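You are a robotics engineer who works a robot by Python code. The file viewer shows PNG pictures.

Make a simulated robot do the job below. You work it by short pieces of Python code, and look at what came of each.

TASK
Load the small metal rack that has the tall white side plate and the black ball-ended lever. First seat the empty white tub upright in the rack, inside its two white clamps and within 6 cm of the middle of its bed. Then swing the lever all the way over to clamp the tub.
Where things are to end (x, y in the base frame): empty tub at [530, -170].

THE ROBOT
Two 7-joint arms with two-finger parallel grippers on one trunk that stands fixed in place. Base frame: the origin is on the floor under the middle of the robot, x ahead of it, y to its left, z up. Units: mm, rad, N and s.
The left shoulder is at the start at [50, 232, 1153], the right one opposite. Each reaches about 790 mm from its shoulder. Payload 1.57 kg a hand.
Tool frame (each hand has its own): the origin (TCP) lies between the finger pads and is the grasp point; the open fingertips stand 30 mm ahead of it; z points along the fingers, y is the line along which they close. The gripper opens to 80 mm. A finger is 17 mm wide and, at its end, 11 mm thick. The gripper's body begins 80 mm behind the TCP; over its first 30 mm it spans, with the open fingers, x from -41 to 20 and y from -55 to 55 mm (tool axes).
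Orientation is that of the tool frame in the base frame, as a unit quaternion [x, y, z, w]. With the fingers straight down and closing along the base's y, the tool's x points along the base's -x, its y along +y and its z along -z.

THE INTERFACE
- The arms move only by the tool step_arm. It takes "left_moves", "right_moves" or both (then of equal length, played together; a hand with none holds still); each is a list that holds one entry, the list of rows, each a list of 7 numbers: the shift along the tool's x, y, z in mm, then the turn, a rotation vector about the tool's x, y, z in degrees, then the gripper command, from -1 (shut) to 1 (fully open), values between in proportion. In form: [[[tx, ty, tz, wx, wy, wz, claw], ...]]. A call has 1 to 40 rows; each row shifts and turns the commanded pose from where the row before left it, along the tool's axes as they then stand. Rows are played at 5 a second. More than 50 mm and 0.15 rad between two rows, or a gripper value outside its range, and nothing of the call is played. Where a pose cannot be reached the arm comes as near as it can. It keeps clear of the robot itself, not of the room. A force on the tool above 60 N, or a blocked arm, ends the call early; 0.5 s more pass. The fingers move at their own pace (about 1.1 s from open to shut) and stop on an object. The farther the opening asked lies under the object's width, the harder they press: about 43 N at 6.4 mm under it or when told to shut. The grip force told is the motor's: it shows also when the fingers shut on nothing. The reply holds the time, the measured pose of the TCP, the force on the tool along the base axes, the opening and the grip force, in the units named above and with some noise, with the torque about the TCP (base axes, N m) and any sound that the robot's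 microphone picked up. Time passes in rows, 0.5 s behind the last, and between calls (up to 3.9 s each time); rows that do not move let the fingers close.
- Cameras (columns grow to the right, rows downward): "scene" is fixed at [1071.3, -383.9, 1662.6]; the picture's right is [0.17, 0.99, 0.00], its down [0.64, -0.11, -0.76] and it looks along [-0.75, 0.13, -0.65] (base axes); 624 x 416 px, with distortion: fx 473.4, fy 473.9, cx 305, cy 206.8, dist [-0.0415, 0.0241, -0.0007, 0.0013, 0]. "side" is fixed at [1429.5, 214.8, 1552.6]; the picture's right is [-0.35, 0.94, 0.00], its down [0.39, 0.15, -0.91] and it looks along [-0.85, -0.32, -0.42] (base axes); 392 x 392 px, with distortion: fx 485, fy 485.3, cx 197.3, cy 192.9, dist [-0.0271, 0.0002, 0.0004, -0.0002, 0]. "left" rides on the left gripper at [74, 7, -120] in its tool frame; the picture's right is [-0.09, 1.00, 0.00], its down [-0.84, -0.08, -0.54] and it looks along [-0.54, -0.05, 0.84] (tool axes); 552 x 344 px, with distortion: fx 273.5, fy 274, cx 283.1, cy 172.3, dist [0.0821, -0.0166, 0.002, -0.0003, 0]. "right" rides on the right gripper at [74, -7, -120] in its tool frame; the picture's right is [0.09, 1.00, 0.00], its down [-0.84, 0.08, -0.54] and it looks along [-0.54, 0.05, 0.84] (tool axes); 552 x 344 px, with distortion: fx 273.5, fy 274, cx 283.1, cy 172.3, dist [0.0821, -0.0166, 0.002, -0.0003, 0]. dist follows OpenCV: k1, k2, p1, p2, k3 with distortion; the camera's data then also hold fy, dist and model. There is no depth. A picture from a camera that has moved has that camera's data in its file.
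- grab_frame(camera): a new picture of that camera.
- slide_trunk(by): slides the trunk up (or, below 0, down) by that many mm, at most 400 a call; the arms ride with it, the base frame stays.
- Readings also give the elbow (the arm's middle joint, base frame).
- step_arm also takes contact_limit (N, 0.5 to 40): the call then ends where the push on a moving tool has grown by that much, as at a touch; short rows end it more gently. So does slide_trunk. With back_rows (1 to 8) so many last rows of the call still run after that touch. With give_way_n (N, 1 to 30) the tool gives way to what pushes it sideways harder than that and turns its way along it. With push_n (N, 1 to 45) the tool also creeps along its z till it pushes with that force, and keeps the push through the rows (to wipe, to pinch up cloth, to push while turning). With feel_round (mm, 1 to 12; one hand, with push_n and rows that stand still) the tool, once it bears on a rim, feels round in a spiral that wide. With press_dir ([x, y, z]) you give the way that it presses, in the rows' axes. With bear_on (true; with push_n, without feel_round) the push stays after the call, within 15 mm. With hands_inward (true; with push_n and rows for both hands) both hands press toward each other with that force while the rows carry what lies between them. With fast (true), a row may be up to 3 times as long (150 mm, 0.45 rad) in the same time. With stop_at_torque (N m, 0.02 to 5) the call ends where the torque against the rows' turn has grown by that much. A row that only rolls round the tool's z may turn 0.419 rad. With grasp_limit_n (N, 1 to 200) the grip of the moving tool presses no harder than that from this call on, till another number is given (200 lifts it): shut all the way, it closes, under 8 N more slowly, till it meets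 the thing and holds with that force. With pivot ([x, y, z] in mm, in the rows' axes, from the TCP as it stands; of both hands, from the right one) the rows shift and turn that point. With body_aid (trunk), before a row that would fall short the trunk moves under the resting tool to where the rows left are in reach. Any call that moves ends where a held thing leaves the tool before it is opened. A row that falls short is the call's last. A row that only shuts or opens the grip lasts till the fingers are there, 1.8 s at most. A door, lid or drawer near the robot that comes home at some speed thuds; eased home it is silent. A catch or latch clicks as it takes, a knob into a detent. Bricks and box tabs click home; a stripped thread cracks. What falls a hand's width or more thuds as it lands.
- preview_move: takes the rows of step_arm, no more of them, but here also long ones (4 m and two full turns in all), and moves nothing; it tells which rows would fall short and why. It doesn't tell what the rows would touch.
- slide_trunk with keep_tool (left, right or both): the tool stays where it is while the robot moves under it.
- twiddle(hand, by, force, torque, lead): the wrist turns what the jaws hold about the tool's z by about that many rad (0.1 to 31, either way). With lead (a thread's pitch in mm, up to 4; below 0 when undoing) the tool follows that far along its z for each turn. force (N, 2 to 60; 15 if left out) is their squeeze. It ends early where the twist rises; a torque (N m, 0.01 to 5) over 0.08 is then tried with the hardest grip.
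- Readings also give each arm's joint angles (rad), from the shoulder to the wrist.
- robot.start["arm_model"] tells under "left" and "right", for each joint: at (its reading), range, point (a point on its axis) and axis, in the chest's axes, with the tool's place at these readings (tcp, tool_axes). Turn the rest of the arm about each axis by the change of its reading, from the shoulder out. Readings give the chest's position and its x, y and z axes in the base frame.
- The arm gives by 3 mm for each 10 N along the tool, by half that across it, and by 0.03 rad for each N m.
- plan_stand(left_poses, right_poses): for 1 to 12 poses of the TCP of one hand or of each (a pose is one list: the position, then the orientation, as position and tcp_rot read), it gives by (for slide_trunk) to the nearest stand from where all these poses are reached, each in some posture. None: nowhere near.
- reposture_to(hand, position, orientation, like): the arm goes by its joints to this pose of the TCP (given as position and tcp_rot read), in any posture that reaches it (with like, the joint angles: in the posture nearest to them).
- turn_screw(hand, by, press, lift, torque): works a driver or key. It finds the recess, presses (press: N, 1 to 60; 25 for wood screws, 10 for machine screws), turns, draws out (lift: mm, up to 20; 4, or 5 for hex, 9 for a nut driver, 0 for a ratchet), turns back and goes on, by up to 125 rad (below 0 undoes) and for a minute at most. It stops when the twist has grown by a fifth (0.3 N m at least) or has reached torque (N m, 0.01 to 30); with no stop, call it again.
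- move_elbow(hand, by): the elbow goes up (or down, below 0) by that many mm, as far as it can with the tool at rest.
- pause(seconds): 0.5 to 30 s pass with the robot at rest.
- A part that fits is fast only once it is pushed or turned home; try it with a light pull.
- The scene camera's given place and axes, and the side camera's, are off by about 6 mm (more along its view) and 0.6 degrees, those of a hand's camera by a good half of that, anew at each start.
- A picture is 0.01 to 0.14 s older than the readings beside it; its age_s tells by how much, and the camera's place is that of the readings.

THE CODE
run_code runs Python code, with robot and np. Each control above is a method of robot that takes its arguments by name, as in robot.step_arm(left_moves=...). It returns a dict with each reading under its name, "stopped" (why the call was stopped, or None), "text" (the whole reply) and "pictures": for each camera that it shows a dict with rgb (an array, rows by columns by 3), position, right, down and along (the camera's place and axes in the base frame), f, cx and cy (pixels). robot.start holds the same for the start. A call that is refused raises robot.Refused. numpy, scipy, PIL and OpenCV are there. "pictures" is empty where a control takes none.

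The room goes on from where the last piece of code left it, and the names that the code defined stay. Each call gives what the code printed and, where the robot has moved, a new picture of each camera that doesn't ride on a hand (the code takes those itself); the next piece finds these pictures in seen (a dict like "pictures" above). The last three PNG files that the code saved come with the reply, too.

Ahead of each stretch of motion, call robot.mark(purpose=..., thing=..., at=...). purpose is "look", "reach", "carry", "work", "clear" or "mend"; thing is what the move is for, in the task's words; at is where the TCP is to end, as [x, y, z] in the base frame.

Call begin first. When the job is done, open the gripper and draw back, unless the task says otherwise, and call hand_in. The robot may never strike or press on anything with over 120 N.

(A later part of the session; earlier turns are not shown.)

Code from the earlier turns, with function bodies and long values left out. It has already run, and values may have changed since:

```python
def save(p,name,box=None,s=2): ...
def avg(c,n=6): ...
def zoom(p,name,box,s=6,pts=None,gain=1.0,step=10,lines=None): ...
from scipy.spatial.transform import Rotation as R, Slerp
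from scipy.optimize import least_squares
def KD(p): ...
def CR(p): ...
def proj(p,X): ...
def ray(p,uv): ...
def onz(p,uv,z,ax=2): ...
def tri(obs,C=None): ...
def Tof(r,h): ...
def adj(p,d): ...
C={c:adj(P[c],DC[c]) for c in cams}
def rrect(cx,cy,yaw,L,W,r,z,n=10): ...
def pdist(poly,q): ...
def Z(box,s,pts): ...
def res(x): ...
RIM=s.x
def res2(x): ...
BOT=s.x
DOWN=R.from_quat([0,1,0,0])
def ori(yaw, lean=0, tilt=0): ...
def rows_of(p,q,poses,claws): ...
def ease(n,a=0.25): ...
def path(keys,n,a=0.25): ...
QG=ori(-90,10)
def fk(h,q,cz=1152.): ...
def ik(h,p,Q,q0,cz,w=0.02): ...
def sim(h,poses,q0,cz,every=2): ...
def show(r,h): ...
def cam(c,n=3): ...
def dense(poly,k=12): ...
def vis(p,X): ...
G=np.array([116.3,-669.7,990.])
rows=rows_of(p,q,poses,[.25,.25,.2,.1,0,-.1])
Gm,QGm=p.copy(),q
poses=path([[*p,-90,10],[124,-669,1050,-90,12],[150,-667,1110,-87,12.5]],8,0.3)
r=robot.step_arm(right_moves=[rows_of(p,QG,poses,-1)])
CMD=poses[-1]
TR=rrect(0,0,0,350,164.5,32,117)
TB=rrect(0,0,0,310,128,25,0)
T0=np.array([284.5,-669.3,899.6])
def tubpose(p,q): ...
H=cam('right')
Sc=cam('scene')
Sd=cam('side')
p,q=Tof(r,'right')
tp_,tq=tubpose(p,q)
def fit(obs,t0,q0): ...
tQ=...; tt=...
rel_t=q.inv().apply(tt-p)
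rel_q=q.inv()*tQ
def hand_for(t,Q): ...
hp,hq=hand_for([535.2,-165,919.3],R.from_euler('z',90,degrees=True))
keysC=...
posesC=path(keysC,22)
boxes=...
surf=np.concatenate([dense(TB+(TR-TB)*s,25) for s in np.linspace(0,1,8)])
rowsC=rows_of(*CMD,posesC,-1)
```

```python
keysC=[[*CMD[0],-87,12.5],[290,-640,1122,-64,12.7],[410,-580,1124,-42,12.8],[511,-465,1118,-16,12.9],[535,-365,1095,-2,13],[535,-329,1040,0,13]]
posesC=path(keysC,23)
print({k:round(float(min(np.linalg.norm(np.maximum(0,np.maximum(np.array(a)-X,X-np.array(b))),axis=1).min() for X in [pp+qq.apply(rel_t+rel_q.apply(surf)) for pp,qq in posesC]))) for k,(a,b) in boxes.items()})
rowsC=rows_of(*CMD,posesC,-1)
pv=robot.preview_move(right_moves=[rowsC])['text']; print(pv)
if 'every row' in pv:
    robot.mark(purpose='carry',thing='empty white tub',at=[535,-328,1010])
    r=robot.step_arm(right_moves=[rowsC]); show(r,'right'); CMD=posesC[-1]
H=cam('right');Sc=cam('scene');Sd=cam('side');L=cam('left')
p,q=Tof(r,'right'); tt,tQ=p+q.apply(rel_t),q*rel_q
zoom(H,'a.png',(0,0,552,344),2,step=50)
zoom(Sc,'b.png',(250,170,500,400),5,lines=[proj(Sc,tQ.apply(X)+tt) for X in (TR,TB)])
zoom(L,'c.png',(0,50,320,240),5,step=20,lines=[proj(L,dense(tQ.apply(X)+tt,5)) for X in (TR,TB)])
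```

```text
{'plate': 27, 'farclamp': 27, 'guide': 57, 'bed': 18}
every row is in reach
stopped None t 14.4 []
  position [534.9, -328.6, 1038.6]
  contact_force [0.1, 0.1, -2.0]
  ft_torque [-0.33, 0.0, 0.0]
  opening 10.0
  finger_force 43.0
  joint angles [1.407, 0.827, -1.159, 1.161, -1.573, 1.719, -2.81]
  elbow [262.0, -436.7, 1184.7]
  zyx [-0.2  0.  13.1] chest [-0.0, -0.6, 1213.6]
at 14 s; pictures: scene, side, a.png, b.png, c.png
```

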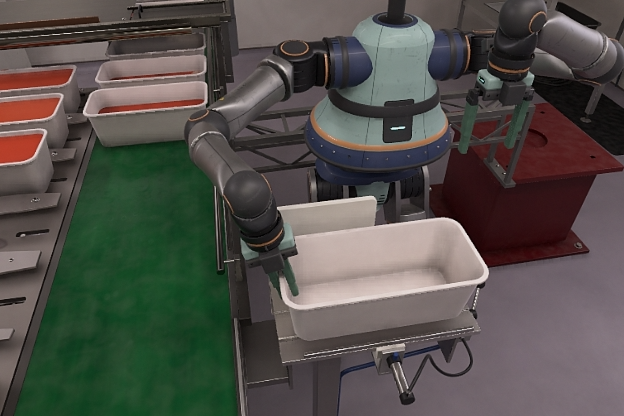

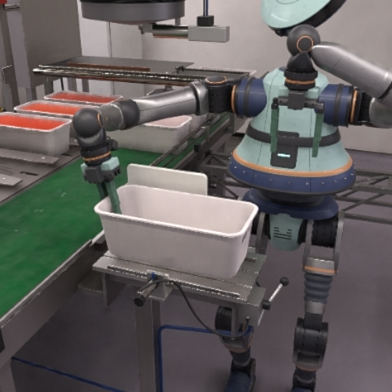

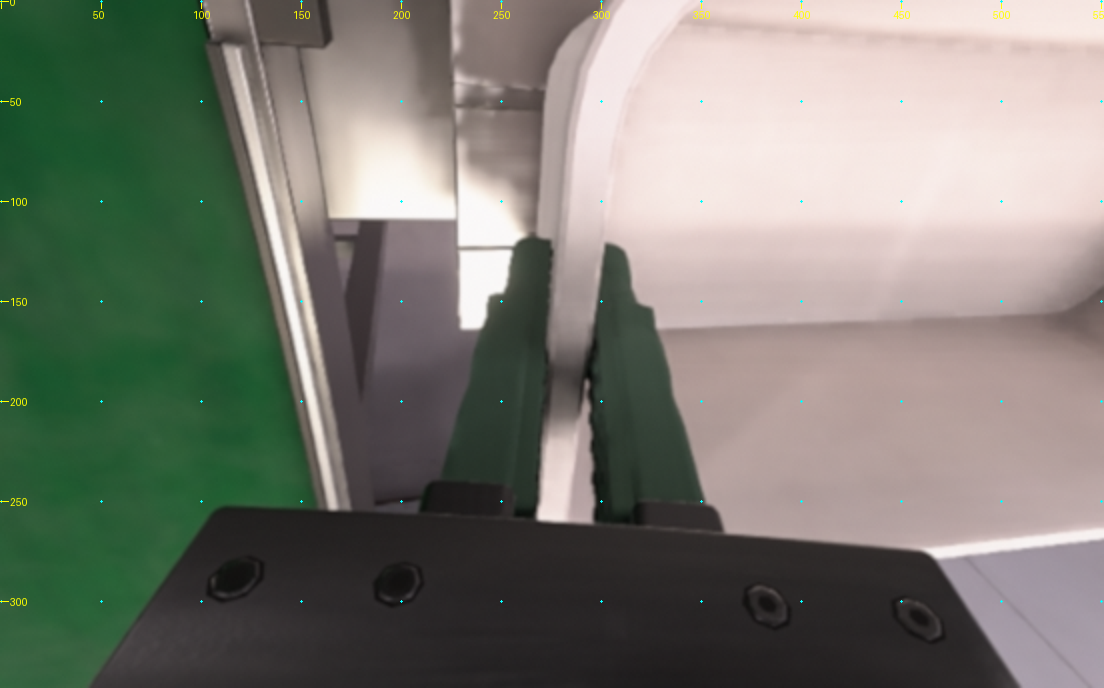

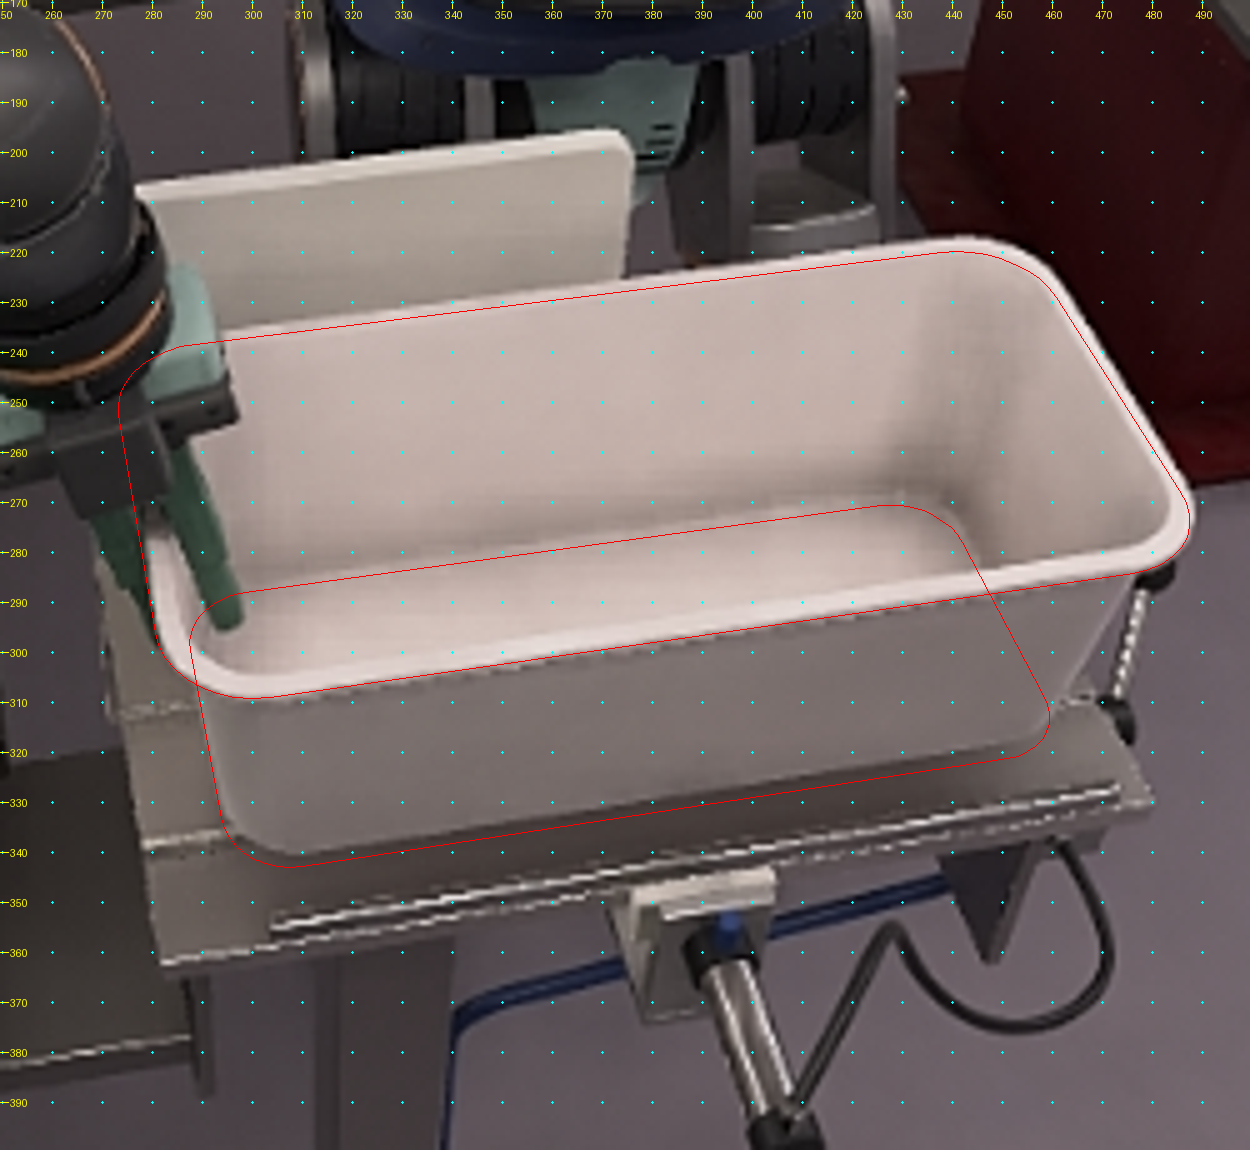

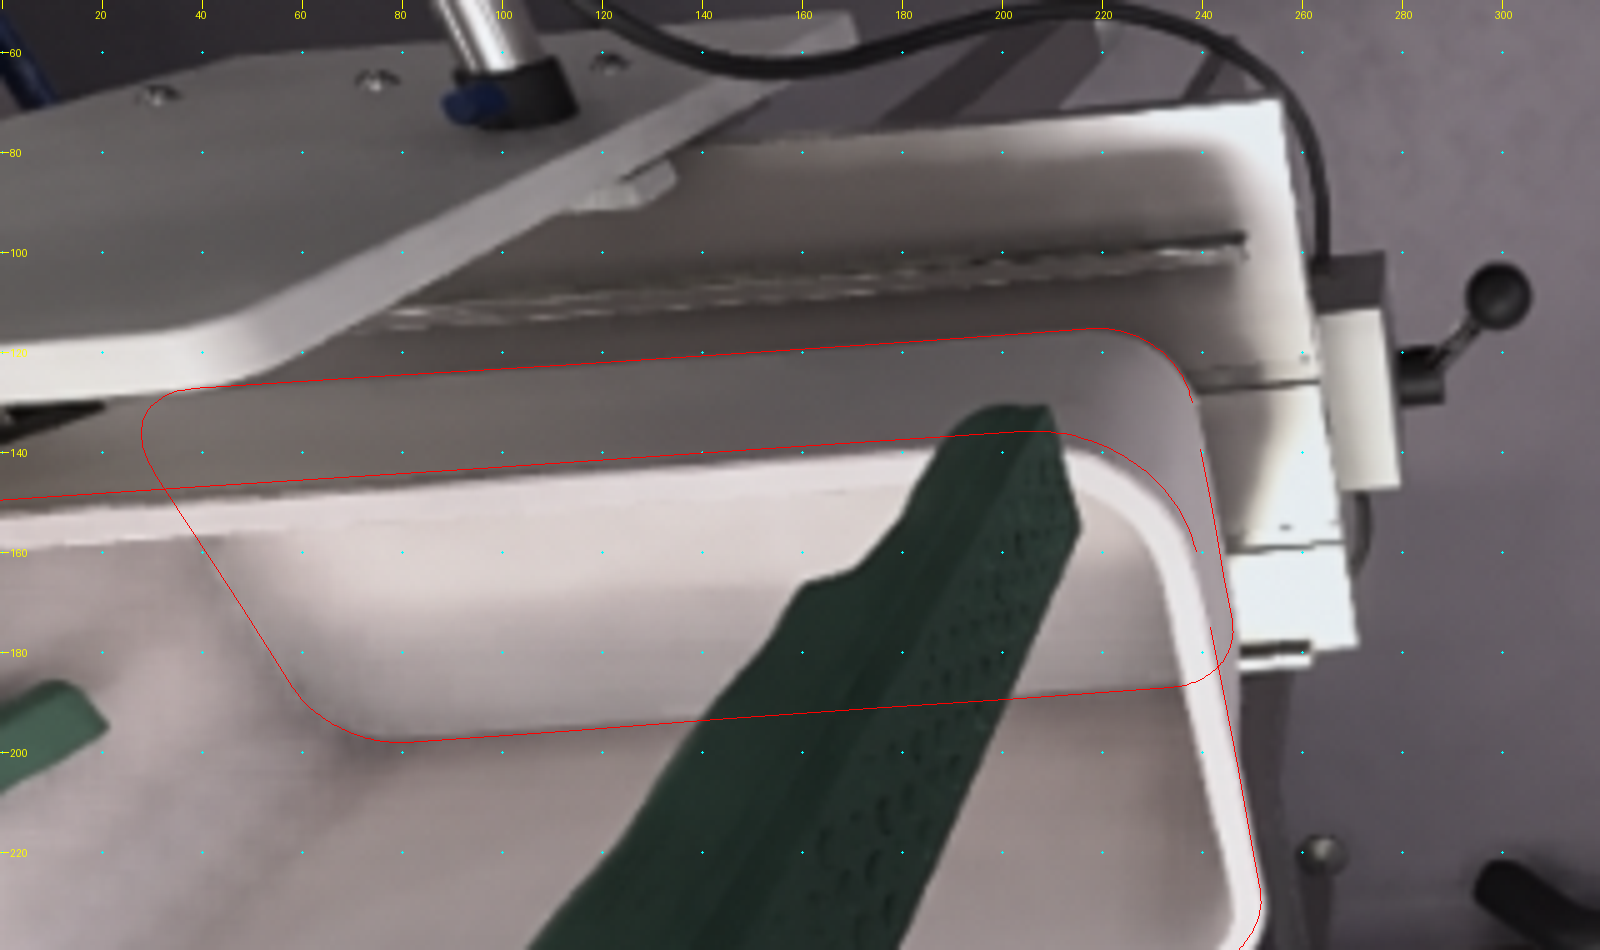

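```python
t2,Q2=fit([(Sc,TR,Z((250,170),5,[(300,320),(640,273),(950,236),(1045,268),(1130,395),(1196,515),(1150,569),(800,613),(400,676),(250,698),(160,640)])),
(Sc,TB,Z((250,170),5,[(290,854),(600,810),(950,756),(228,815)])),
(L,TR,Z((0,50),5,[(100,510),(500,477),(900,450),(1140,480),(1205,610),(1250,810)])),
(L,TB,Z((0,50),5,[(400,376),(800,350),(1080,330),(1200,440),(1228,580)]))],tt,tQ)
print(t2,Q2.as_euler('ZYX',degrees=True))
X=Q2.apply(TB)+t2; print(X.min(0),X.max(0)); print(X[[9,10,29,30]])
print(onz(L,(248,102),929),onz(L,(261.5,180.3),929),onz(L,(255.5,69.5),919.3),onz(L,(271,178.5),919.3))
zoom(Sd,'a.png',(80,150,300,340),5,lines=[proj(Sd,Q2.apply(X)+t2) for X in (TR,TB)])
```

```text
res [ 0.1  1.2  1.  -1.1 -1.2 -0.8  0.4 -0.7  0.8  1.4 -0.  -0.1 -0.4 -0.9  0.3 -1.7  1.5  3.4  2.2 -4.9  1.5 -0.8  1.1  2.5 -4.6 -0.3]
[ 536.6 -162.9  952.7] [88.6 -1.1 -0.5]
[ 469.4 -318.8  949.4] [603.8  -7.  956.1]
[[ 475.9  -31.3  954.7]
 [ 469.4 -291.2  949.7]
 [ 597.4 -294.4  950.8]
 [ 603.8  -34.5  955.8]]
[464.5   8.1 929. ] [607.    9.3 929. ] [422.1  25.  919.3] [611.2  25.5 919.3]
at 14 s; pictures: a.png
```

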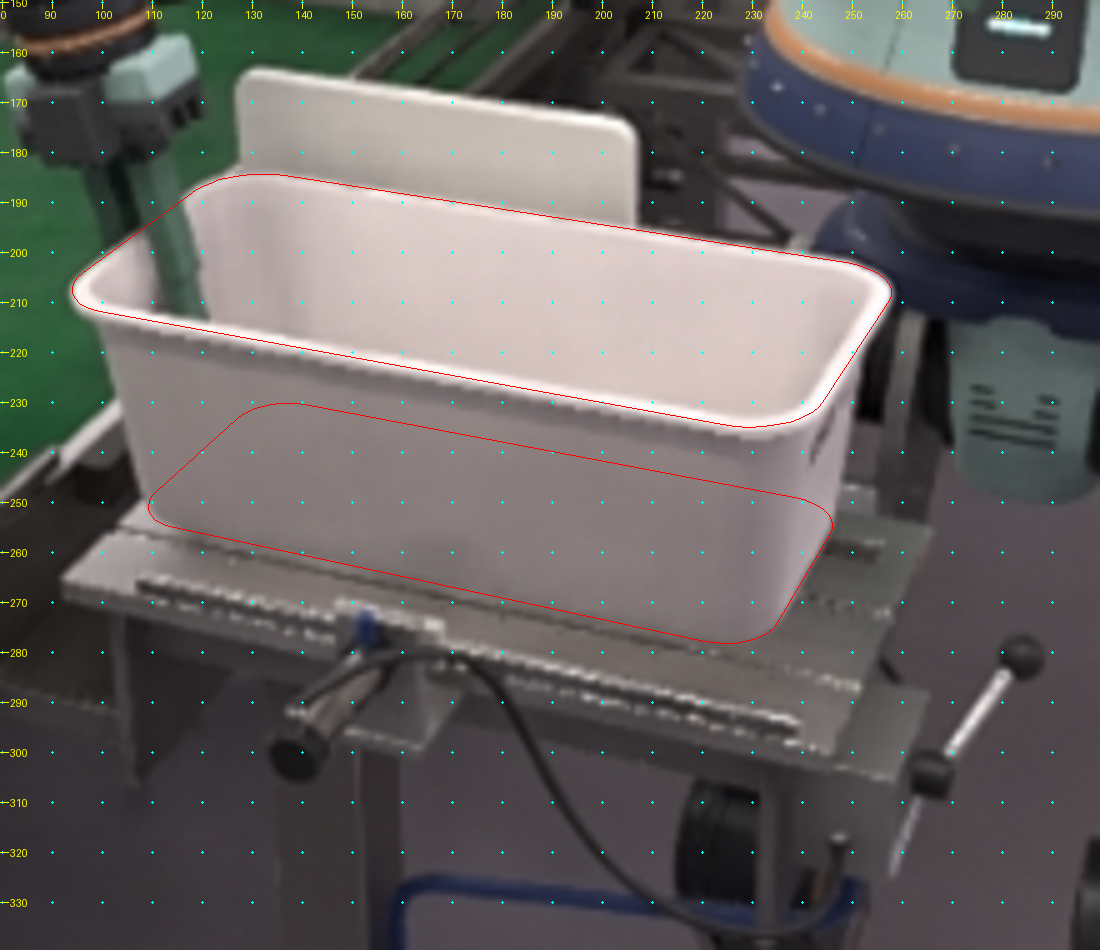

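```python
def dense(poly,k=12):
    return np.concatenate([np.linspace(a,b,k,endpoint=False) for a,b in zip(poly[:-1],poly[1:])]+[poly[-1:]])
obs=[(Sc,TR,Z((250,170),5,[(300,320),(640,273),(950,236),(1045,268),(1130,395),(1196,515),(1150,569),(800,613),(400,676),(250,698),(160,640)])),
(Sc,TB,Z((250,170),5,[(290,854),(600,810),(950,756),(228,815)])),
(L,TR,Z((0,50),5,[(100,510),(500,477),(900,450),(1140,480),(1205,610),(1250,810)])),
(L,TB,Z((0,50),5,[(400,376),(800,350),(1080,330),(1200,440),(1228,580)]))]
t2,Q2=fit(obs,tt,tQ)
print(t2,Q2.as_euler('ZYX',degrees=True))
X=Q2.apply(TB)+t2; print(X.min(0),X.max(0)); print(X[[9,10,29,30]])
```

```text
res [ 0.   0.8  0.4 -0.3 -0.2  0.   1.  -0.8  0.1  0.7  0.6 -0.6 -0.2  0.1 -0.2 -0.3  0.7  0.3 -0.  -0.3  0.6 -0.1 -0.5 -0.6  0.1  0.3]
[ 535.4 -164.8  952.7] [89.9 -0.1 -0. ]
[ 471.2 -319.9  952.3] [599.6  -9.8 953.1]
[[ 471.6  -34.7  953. ]
 [ 471.2 -294.7  952.3]
 [ 599.2 -295.   952.4]
 [ 599.6  -35.   953. ]]
at 14 s; pictures: none, as the robot has not moved
```

```python
robot.mark(purpose='carry',thing='empty white tub',at=[535,-329,1007])
poses=[(CMD[0]-[0,0,d],CMD[1]) for d in (5,10,15,20,25,28.5,31,33,34.5,36)]
r=robot.step_arm(right_moves=[rows_of(*CMD,poses,-1)],contact_limit=4); show(r,'right')
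H=cam('right');Sc=cam('scene');Sd=cam('side');L=cam('left')
tg=np.array([535.4,-164.8,919.3]);Qg=R.from_euler('z',90,degrees=True)
zoom(Sd,'a.png',(80,150,300,340),5,lines=[proj(Sd,Qg.apply(X)+tg) for X in (TR,)])
zoom(Sc,'b.png',(250,170,500,400),5,lines=[proj(Sc,Qg.apply(X)+tg) for X in (TR,)])
zoom(L,'c.png',(0,50,320,240),5,step=20,lines=[proj(L,dense(Qg.apply(X)+tg,5)) for X in (TR,)])
```

```text
stopped stopped in row 9 (right hand): the force on the tool changed by as much as was asked; the commanded pose now lies on the row's line, as far along as the tool got t 16.8 []
  position [534.1, -328.5, 1009.9]
  contact_force [-0.8, 0.3, 0.2]
  ft_torque [-0.26, 0.09, -0.06]
  opening 10.0
  finger_force 43.0
  joint angles [1.347, 0.836, -1.168, 1.173, -1.581, 1.658, -2.82]
  elbow [258.4, -435.4, 1171.2]
  zyx [-0.2  0.  13.2] chest [-0.2, -0.5, 1213.5]
at 17 s; pictures: scene, side, a.png, b.png, c.png
```

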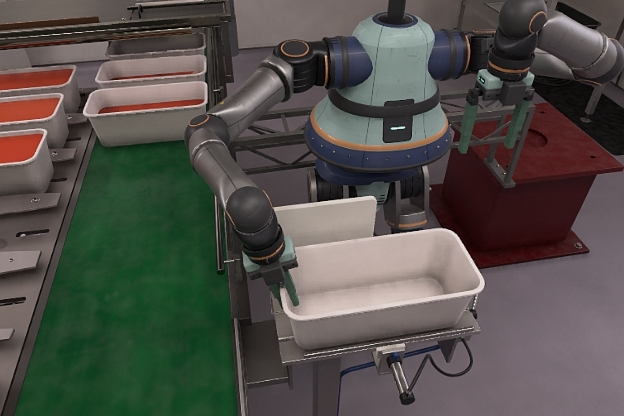

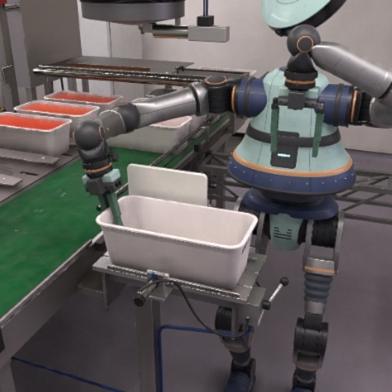

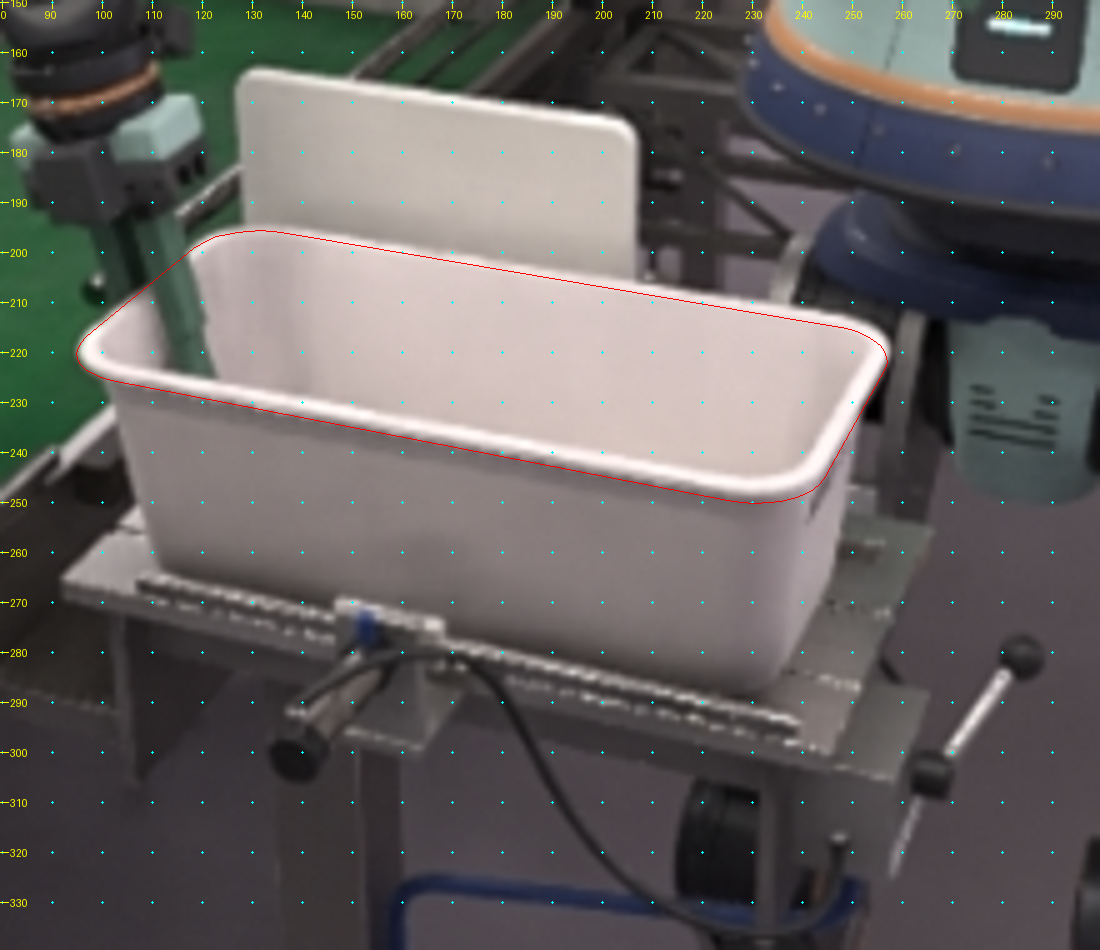

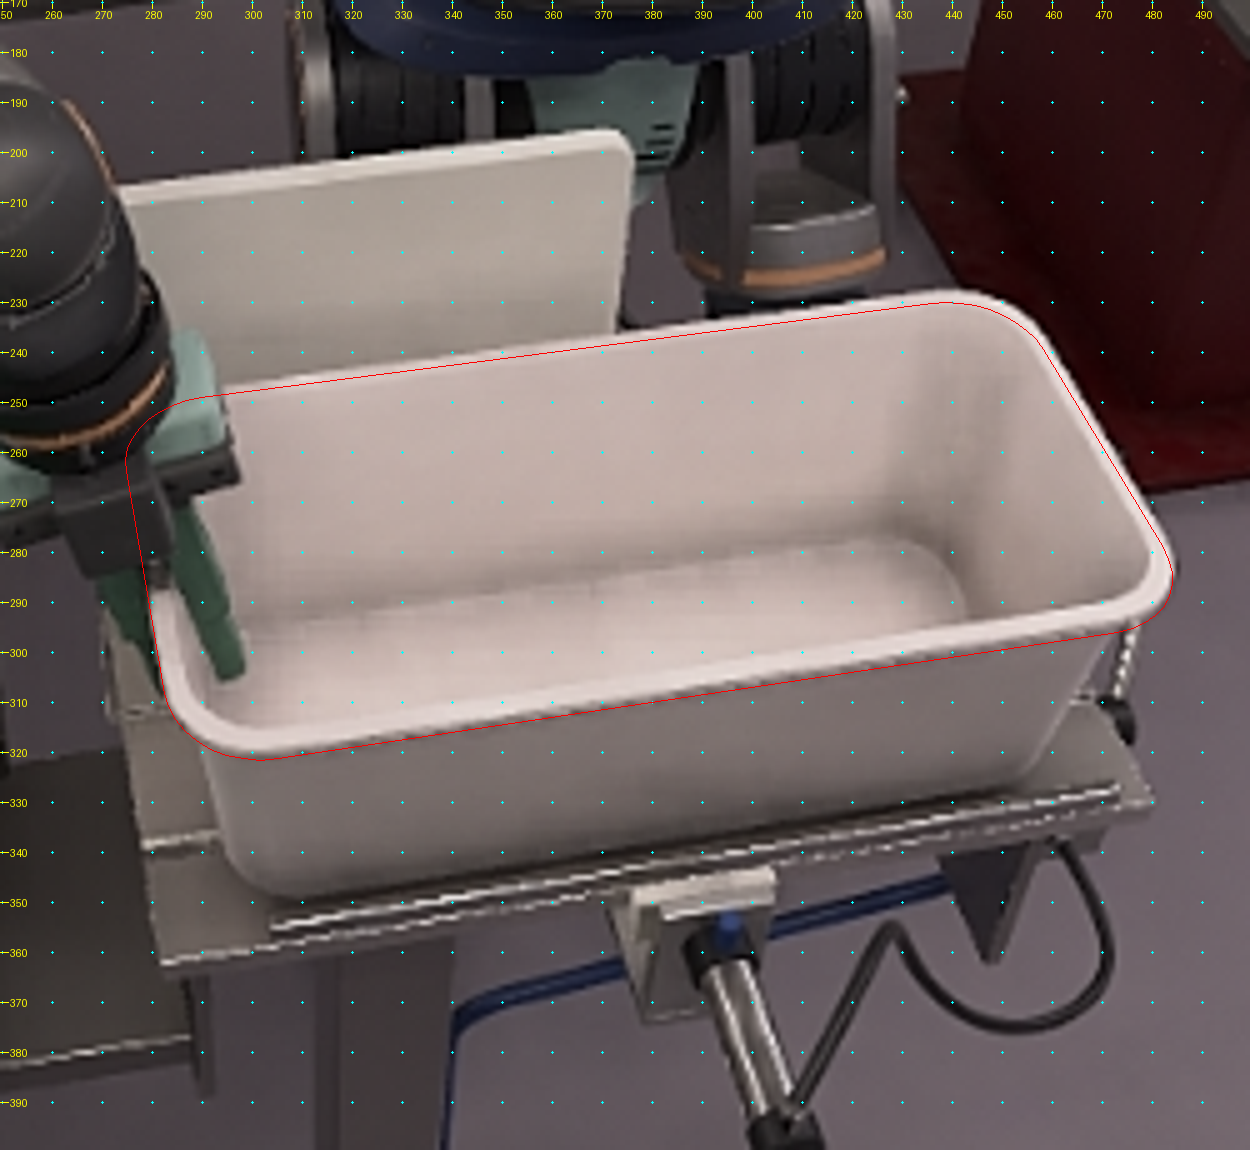

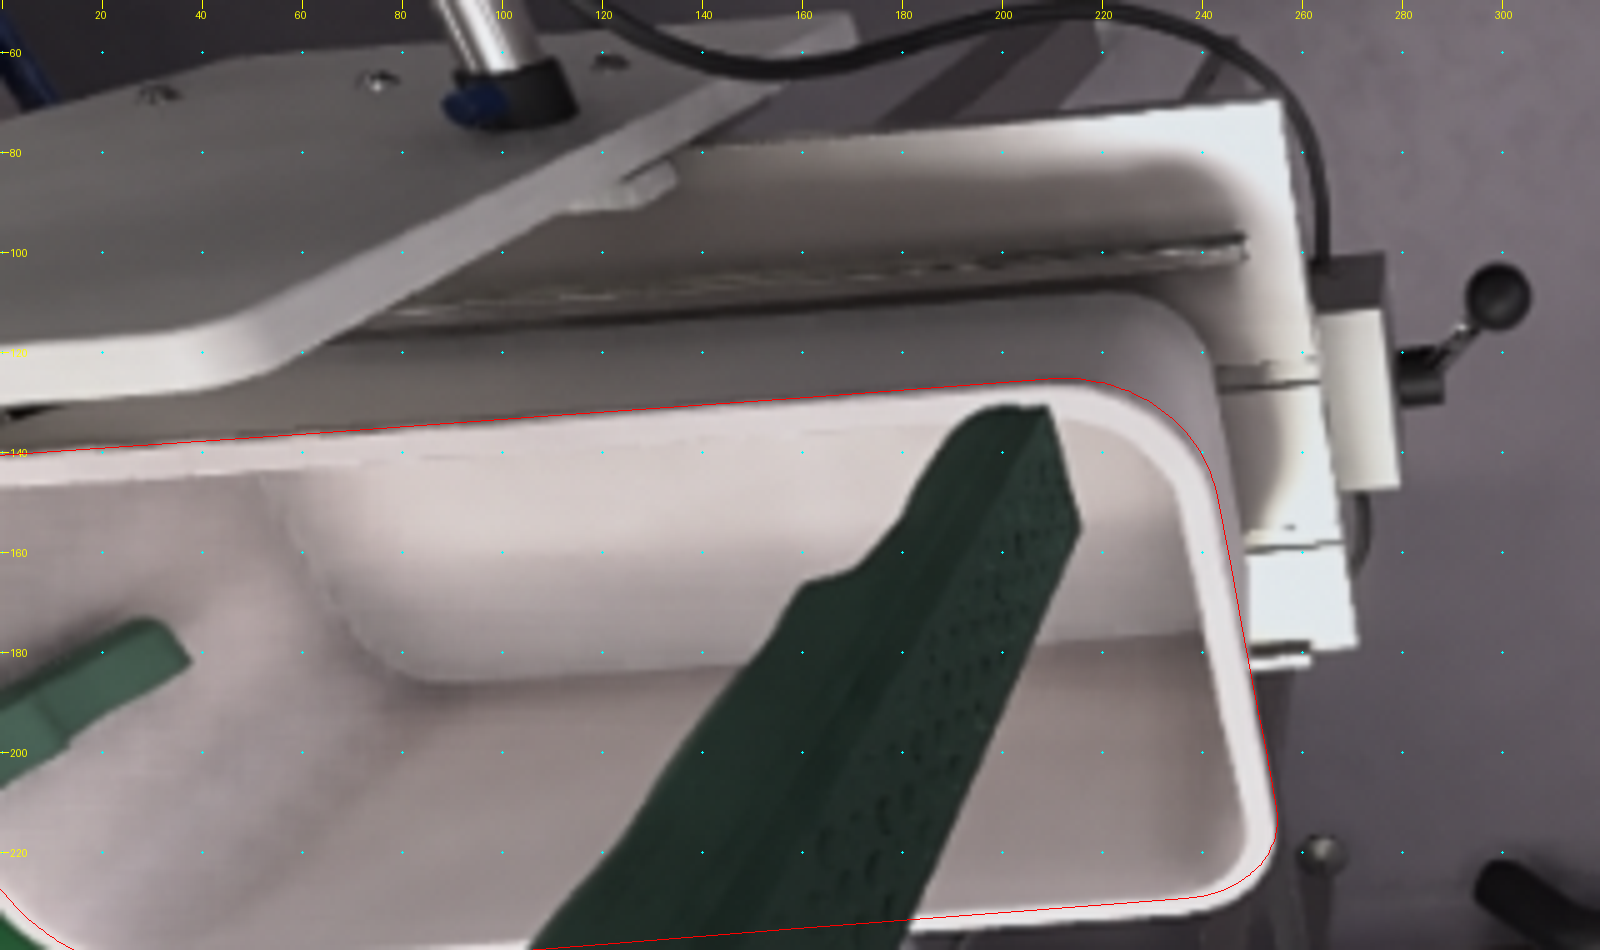

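```python
robot.mark(purpose='clear',thing='empty white tub',at=[505,-395,1150])
p,q=Tof(r,'right')
up=p-q.apply([0,0,75])
poses=[(p,q)]+path([[*p,0,13],[*up,0,12],[505,-395,1150,-6,8]],9,0.3)
rows=rows_of(p,q,poses,[0.2,0.2,0.2,0.2,0.2,0.4,0.7,1,1,1])
pv=robot.preview_move(right_moves=[rows])['text']; print(pv)
if 'every row' in pv:
    r=robot.step_arm(right_moves=[rows]); show(r,'right')
print(r['text'])
H=cam('right');Sc=cam('scene');Sd=cam('side');L=cam('left')
zoom(Sd,'a.png',(80,150,300,340),5,lines=[proj(Sd,Qg.apply(X)+tg) for X in (TR,)])
zoom(H,'b.png',(0,0,552,344),2,step=50)
zoom(L,'c.png',(0,50,320,240),5,step=20,lines=[proj(L,dense(Qg.apply(X)+tg,5)) for X in (TR,)])
```

```text
every row is in reach
stopped None t 19.6 []
  position [506.9, -394.4, 1150.9]
  contact_force [0.4, 0.8, 0.8]
  ft_torque [0.02, 0.01, 0.02]
  opening 79.4
  finger_force 0.1
  joint angles [1.756, 0.918, -1.34, 1.112, -1.497, 1.915, -2.798]
  elbow [241.4, -453.4, 1253.8]
  zyx [-5.6 -0.1  8. ] chest [-0.7, 0.0, 1211.7]
t: 19.6
left_position: [404.9, 67.0, 1212.9]
left_tcp_rot: [0.0, 1.0, 0.0, 0.0]
left_contact_force: [-0.2, -0.3, -0.4]
left_ft_torque: [0.01, 0.0, 0.03]
left_opening: 79.9
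left_finger_force: 0.2
left_joint angles: [1.85, 0.326, -1.216, 1.531, -1.297, 2.011, -1.827]
left_elbow: [320.3, 310.0, 1298.3]
right_position: [506.9, -394.4, 1150.9]
right_tcp_rot: [0.049, 0.996, 0.07, 0.004]
right_contact_force: [0.4, 0.8, 0.8]
right_ft_torque: [0.02, 0.01, 0.02]
right_opening: 79.4
right_finger_force: 0.1
right_joint angles: [1.756, 0.918, -1.34, 1.112, -1.497, 1.915, -2.798]
right_elbow: [241.4, -453.4, 1253.8]
right joints allow a turn about the tool's z of: [5.76, -0.175]
trunk travel left (down, up): [-382.0, 61.0]
chest position: [-0.7, 0.0, 1211.7]
chest axes: [[1.0, 0.0, 0.0001], [0.0, 1.0, -0.0001], [-0.0001, 0.0001, 1.0]]
at 20 s; pictures: scene, side, a.png, b.png, c.png
```

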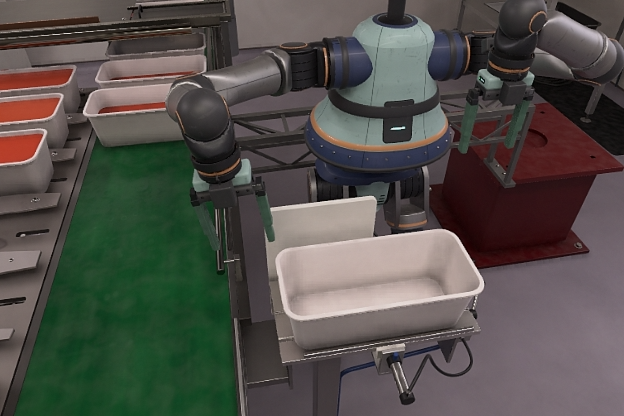

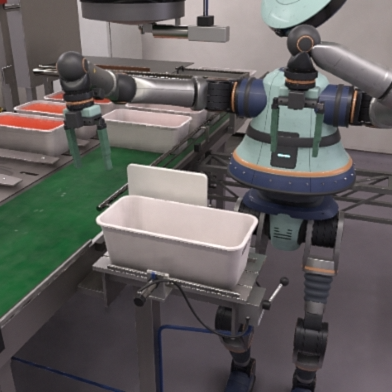

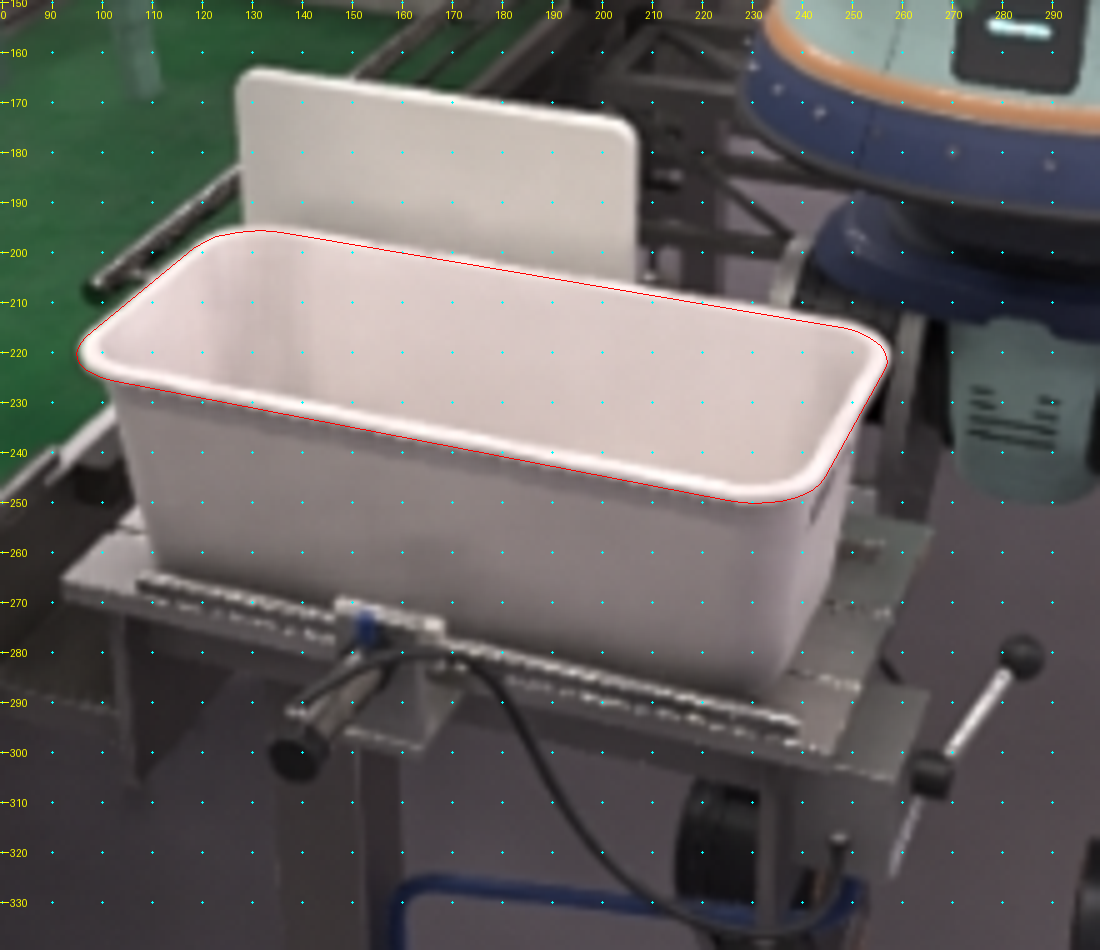

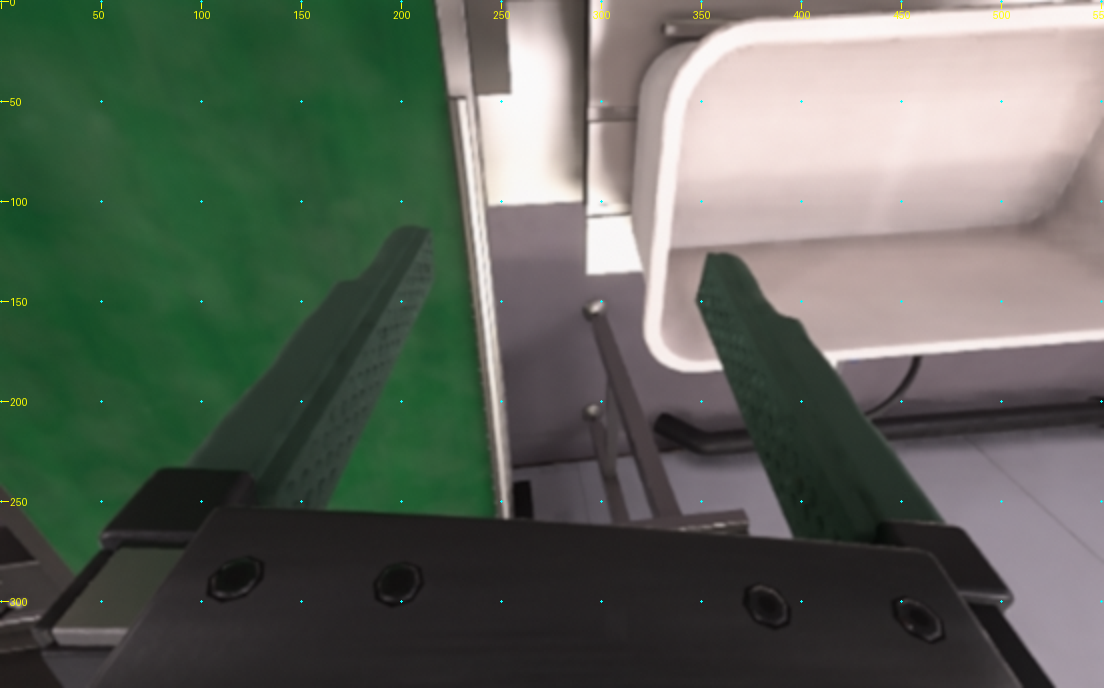

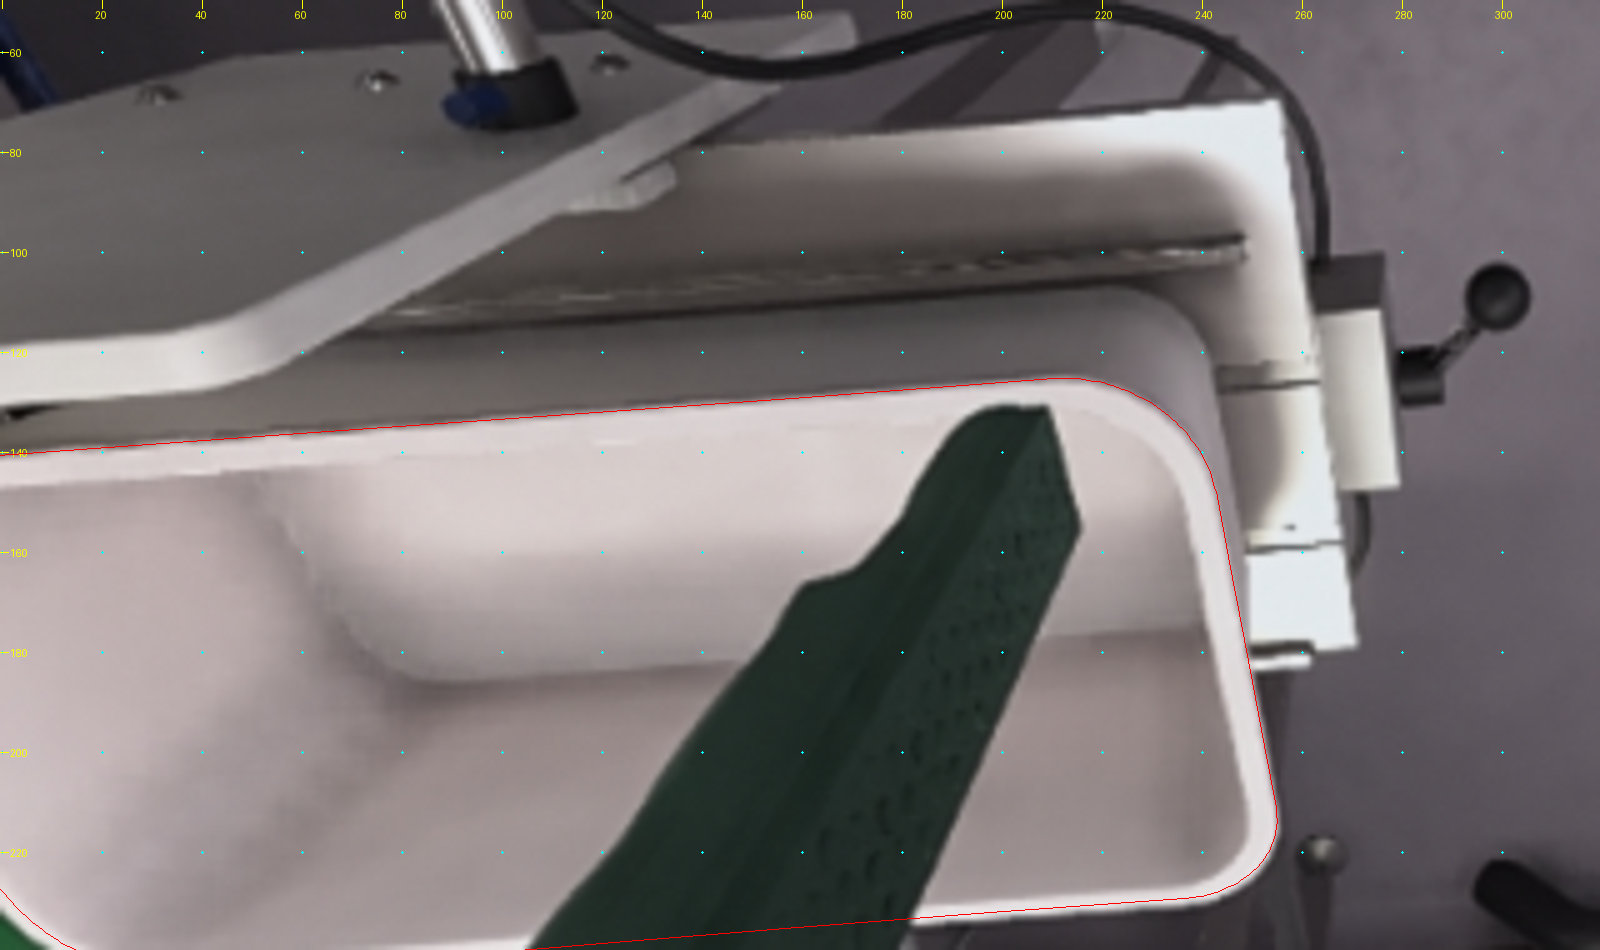

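```python
BALL=tri({'scene':(479.3,282.8),'side':(283.7,280.8),'left':(301,123.7),'l2':(299.3,108.8)},{**C,'l2':L}); print(BALL)
HUB=tri({'side':(266,304.3),'left':(284,139.3),'scene':(472,313.5),'l2':(283.7,124.5)},{**C,'l2':L}); print(HUB)
QL=ori(0,-10,20); print(QL.apply([0,0,100]))
GL=BALL-QL.apply([0,0,18]); PL=GL-QL.apply([0,0,45])
p,q=Tof(r,'left')
posesL=path([[*p,0,0,0],[*(PL-QL.apply([0,0,90])),0,-8,16],[*PL,0,-10,20]],12,0.3)
rows=rows_of(p,q,posesL,np.linspace(1,0.15,12))
def arc(deg,tilt,B=None):
    B=BALL if B is None else B
    b=HUB+R.from_euler('y',deg,degrees=True).apply(B-HUB); Q=ori(0,-10,tilt); return b-Q.apply([0,0,18]),Q
pv=robot.preview_move(left_moves=[rows+rows_of(*posesL[-1],[arc(d,20-20*d/90) for d in range(0,111,10)],0)])['text']; print(pv)
if 'every row' in pv:
    robot.mark(purpose='reach',thing='black ball-ended lever',at=GL.tolist())
    r=robot.step_arm(left_moves=[rows]); show(r,'left'); CL=posesL[-1]
L3=cam('left');Sd=cam('side')
p,q=Tof(r,'left'); w=r['left_opening']/2
tp=[p+q.apply([sx,sy,30]) for sx in(-8.5,8.5) for sy in (-w,w)]
zoom(L3,'a.png',(170,40,400,220),6,pts=proj(L3,[BALL,HUB]+tp))
zoom(Sd,'b.png',(220,200,330,330),8,pts=proj(Sd,[BALL,HUB]+tp))
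```

```text
[491.   84.  903.1]
[534.1  55.9 860.7]
[ 33.7 -17.4 -92.5]
every row is in reach
stopped None t 22.2 []
  position [470.6, 93.4, 961.0]
  contact_force [-0.5, 0.6, 0.9]
  ft_torque [0.03, -0.02, 0.0]
  opening 45.9
  finger_force 0.1
  joint angles [1.468, 0.648, -1.635, 1.902, -1.981, 1.215, -1.843]
  elbow [295.2, 394.0, 1185.9]
  zyx [ -0.  -20.   -9.8] chest [-0.5, -0.1, 1211.9]
at 22 s; pictures: scene, side, a.png, b.png
```

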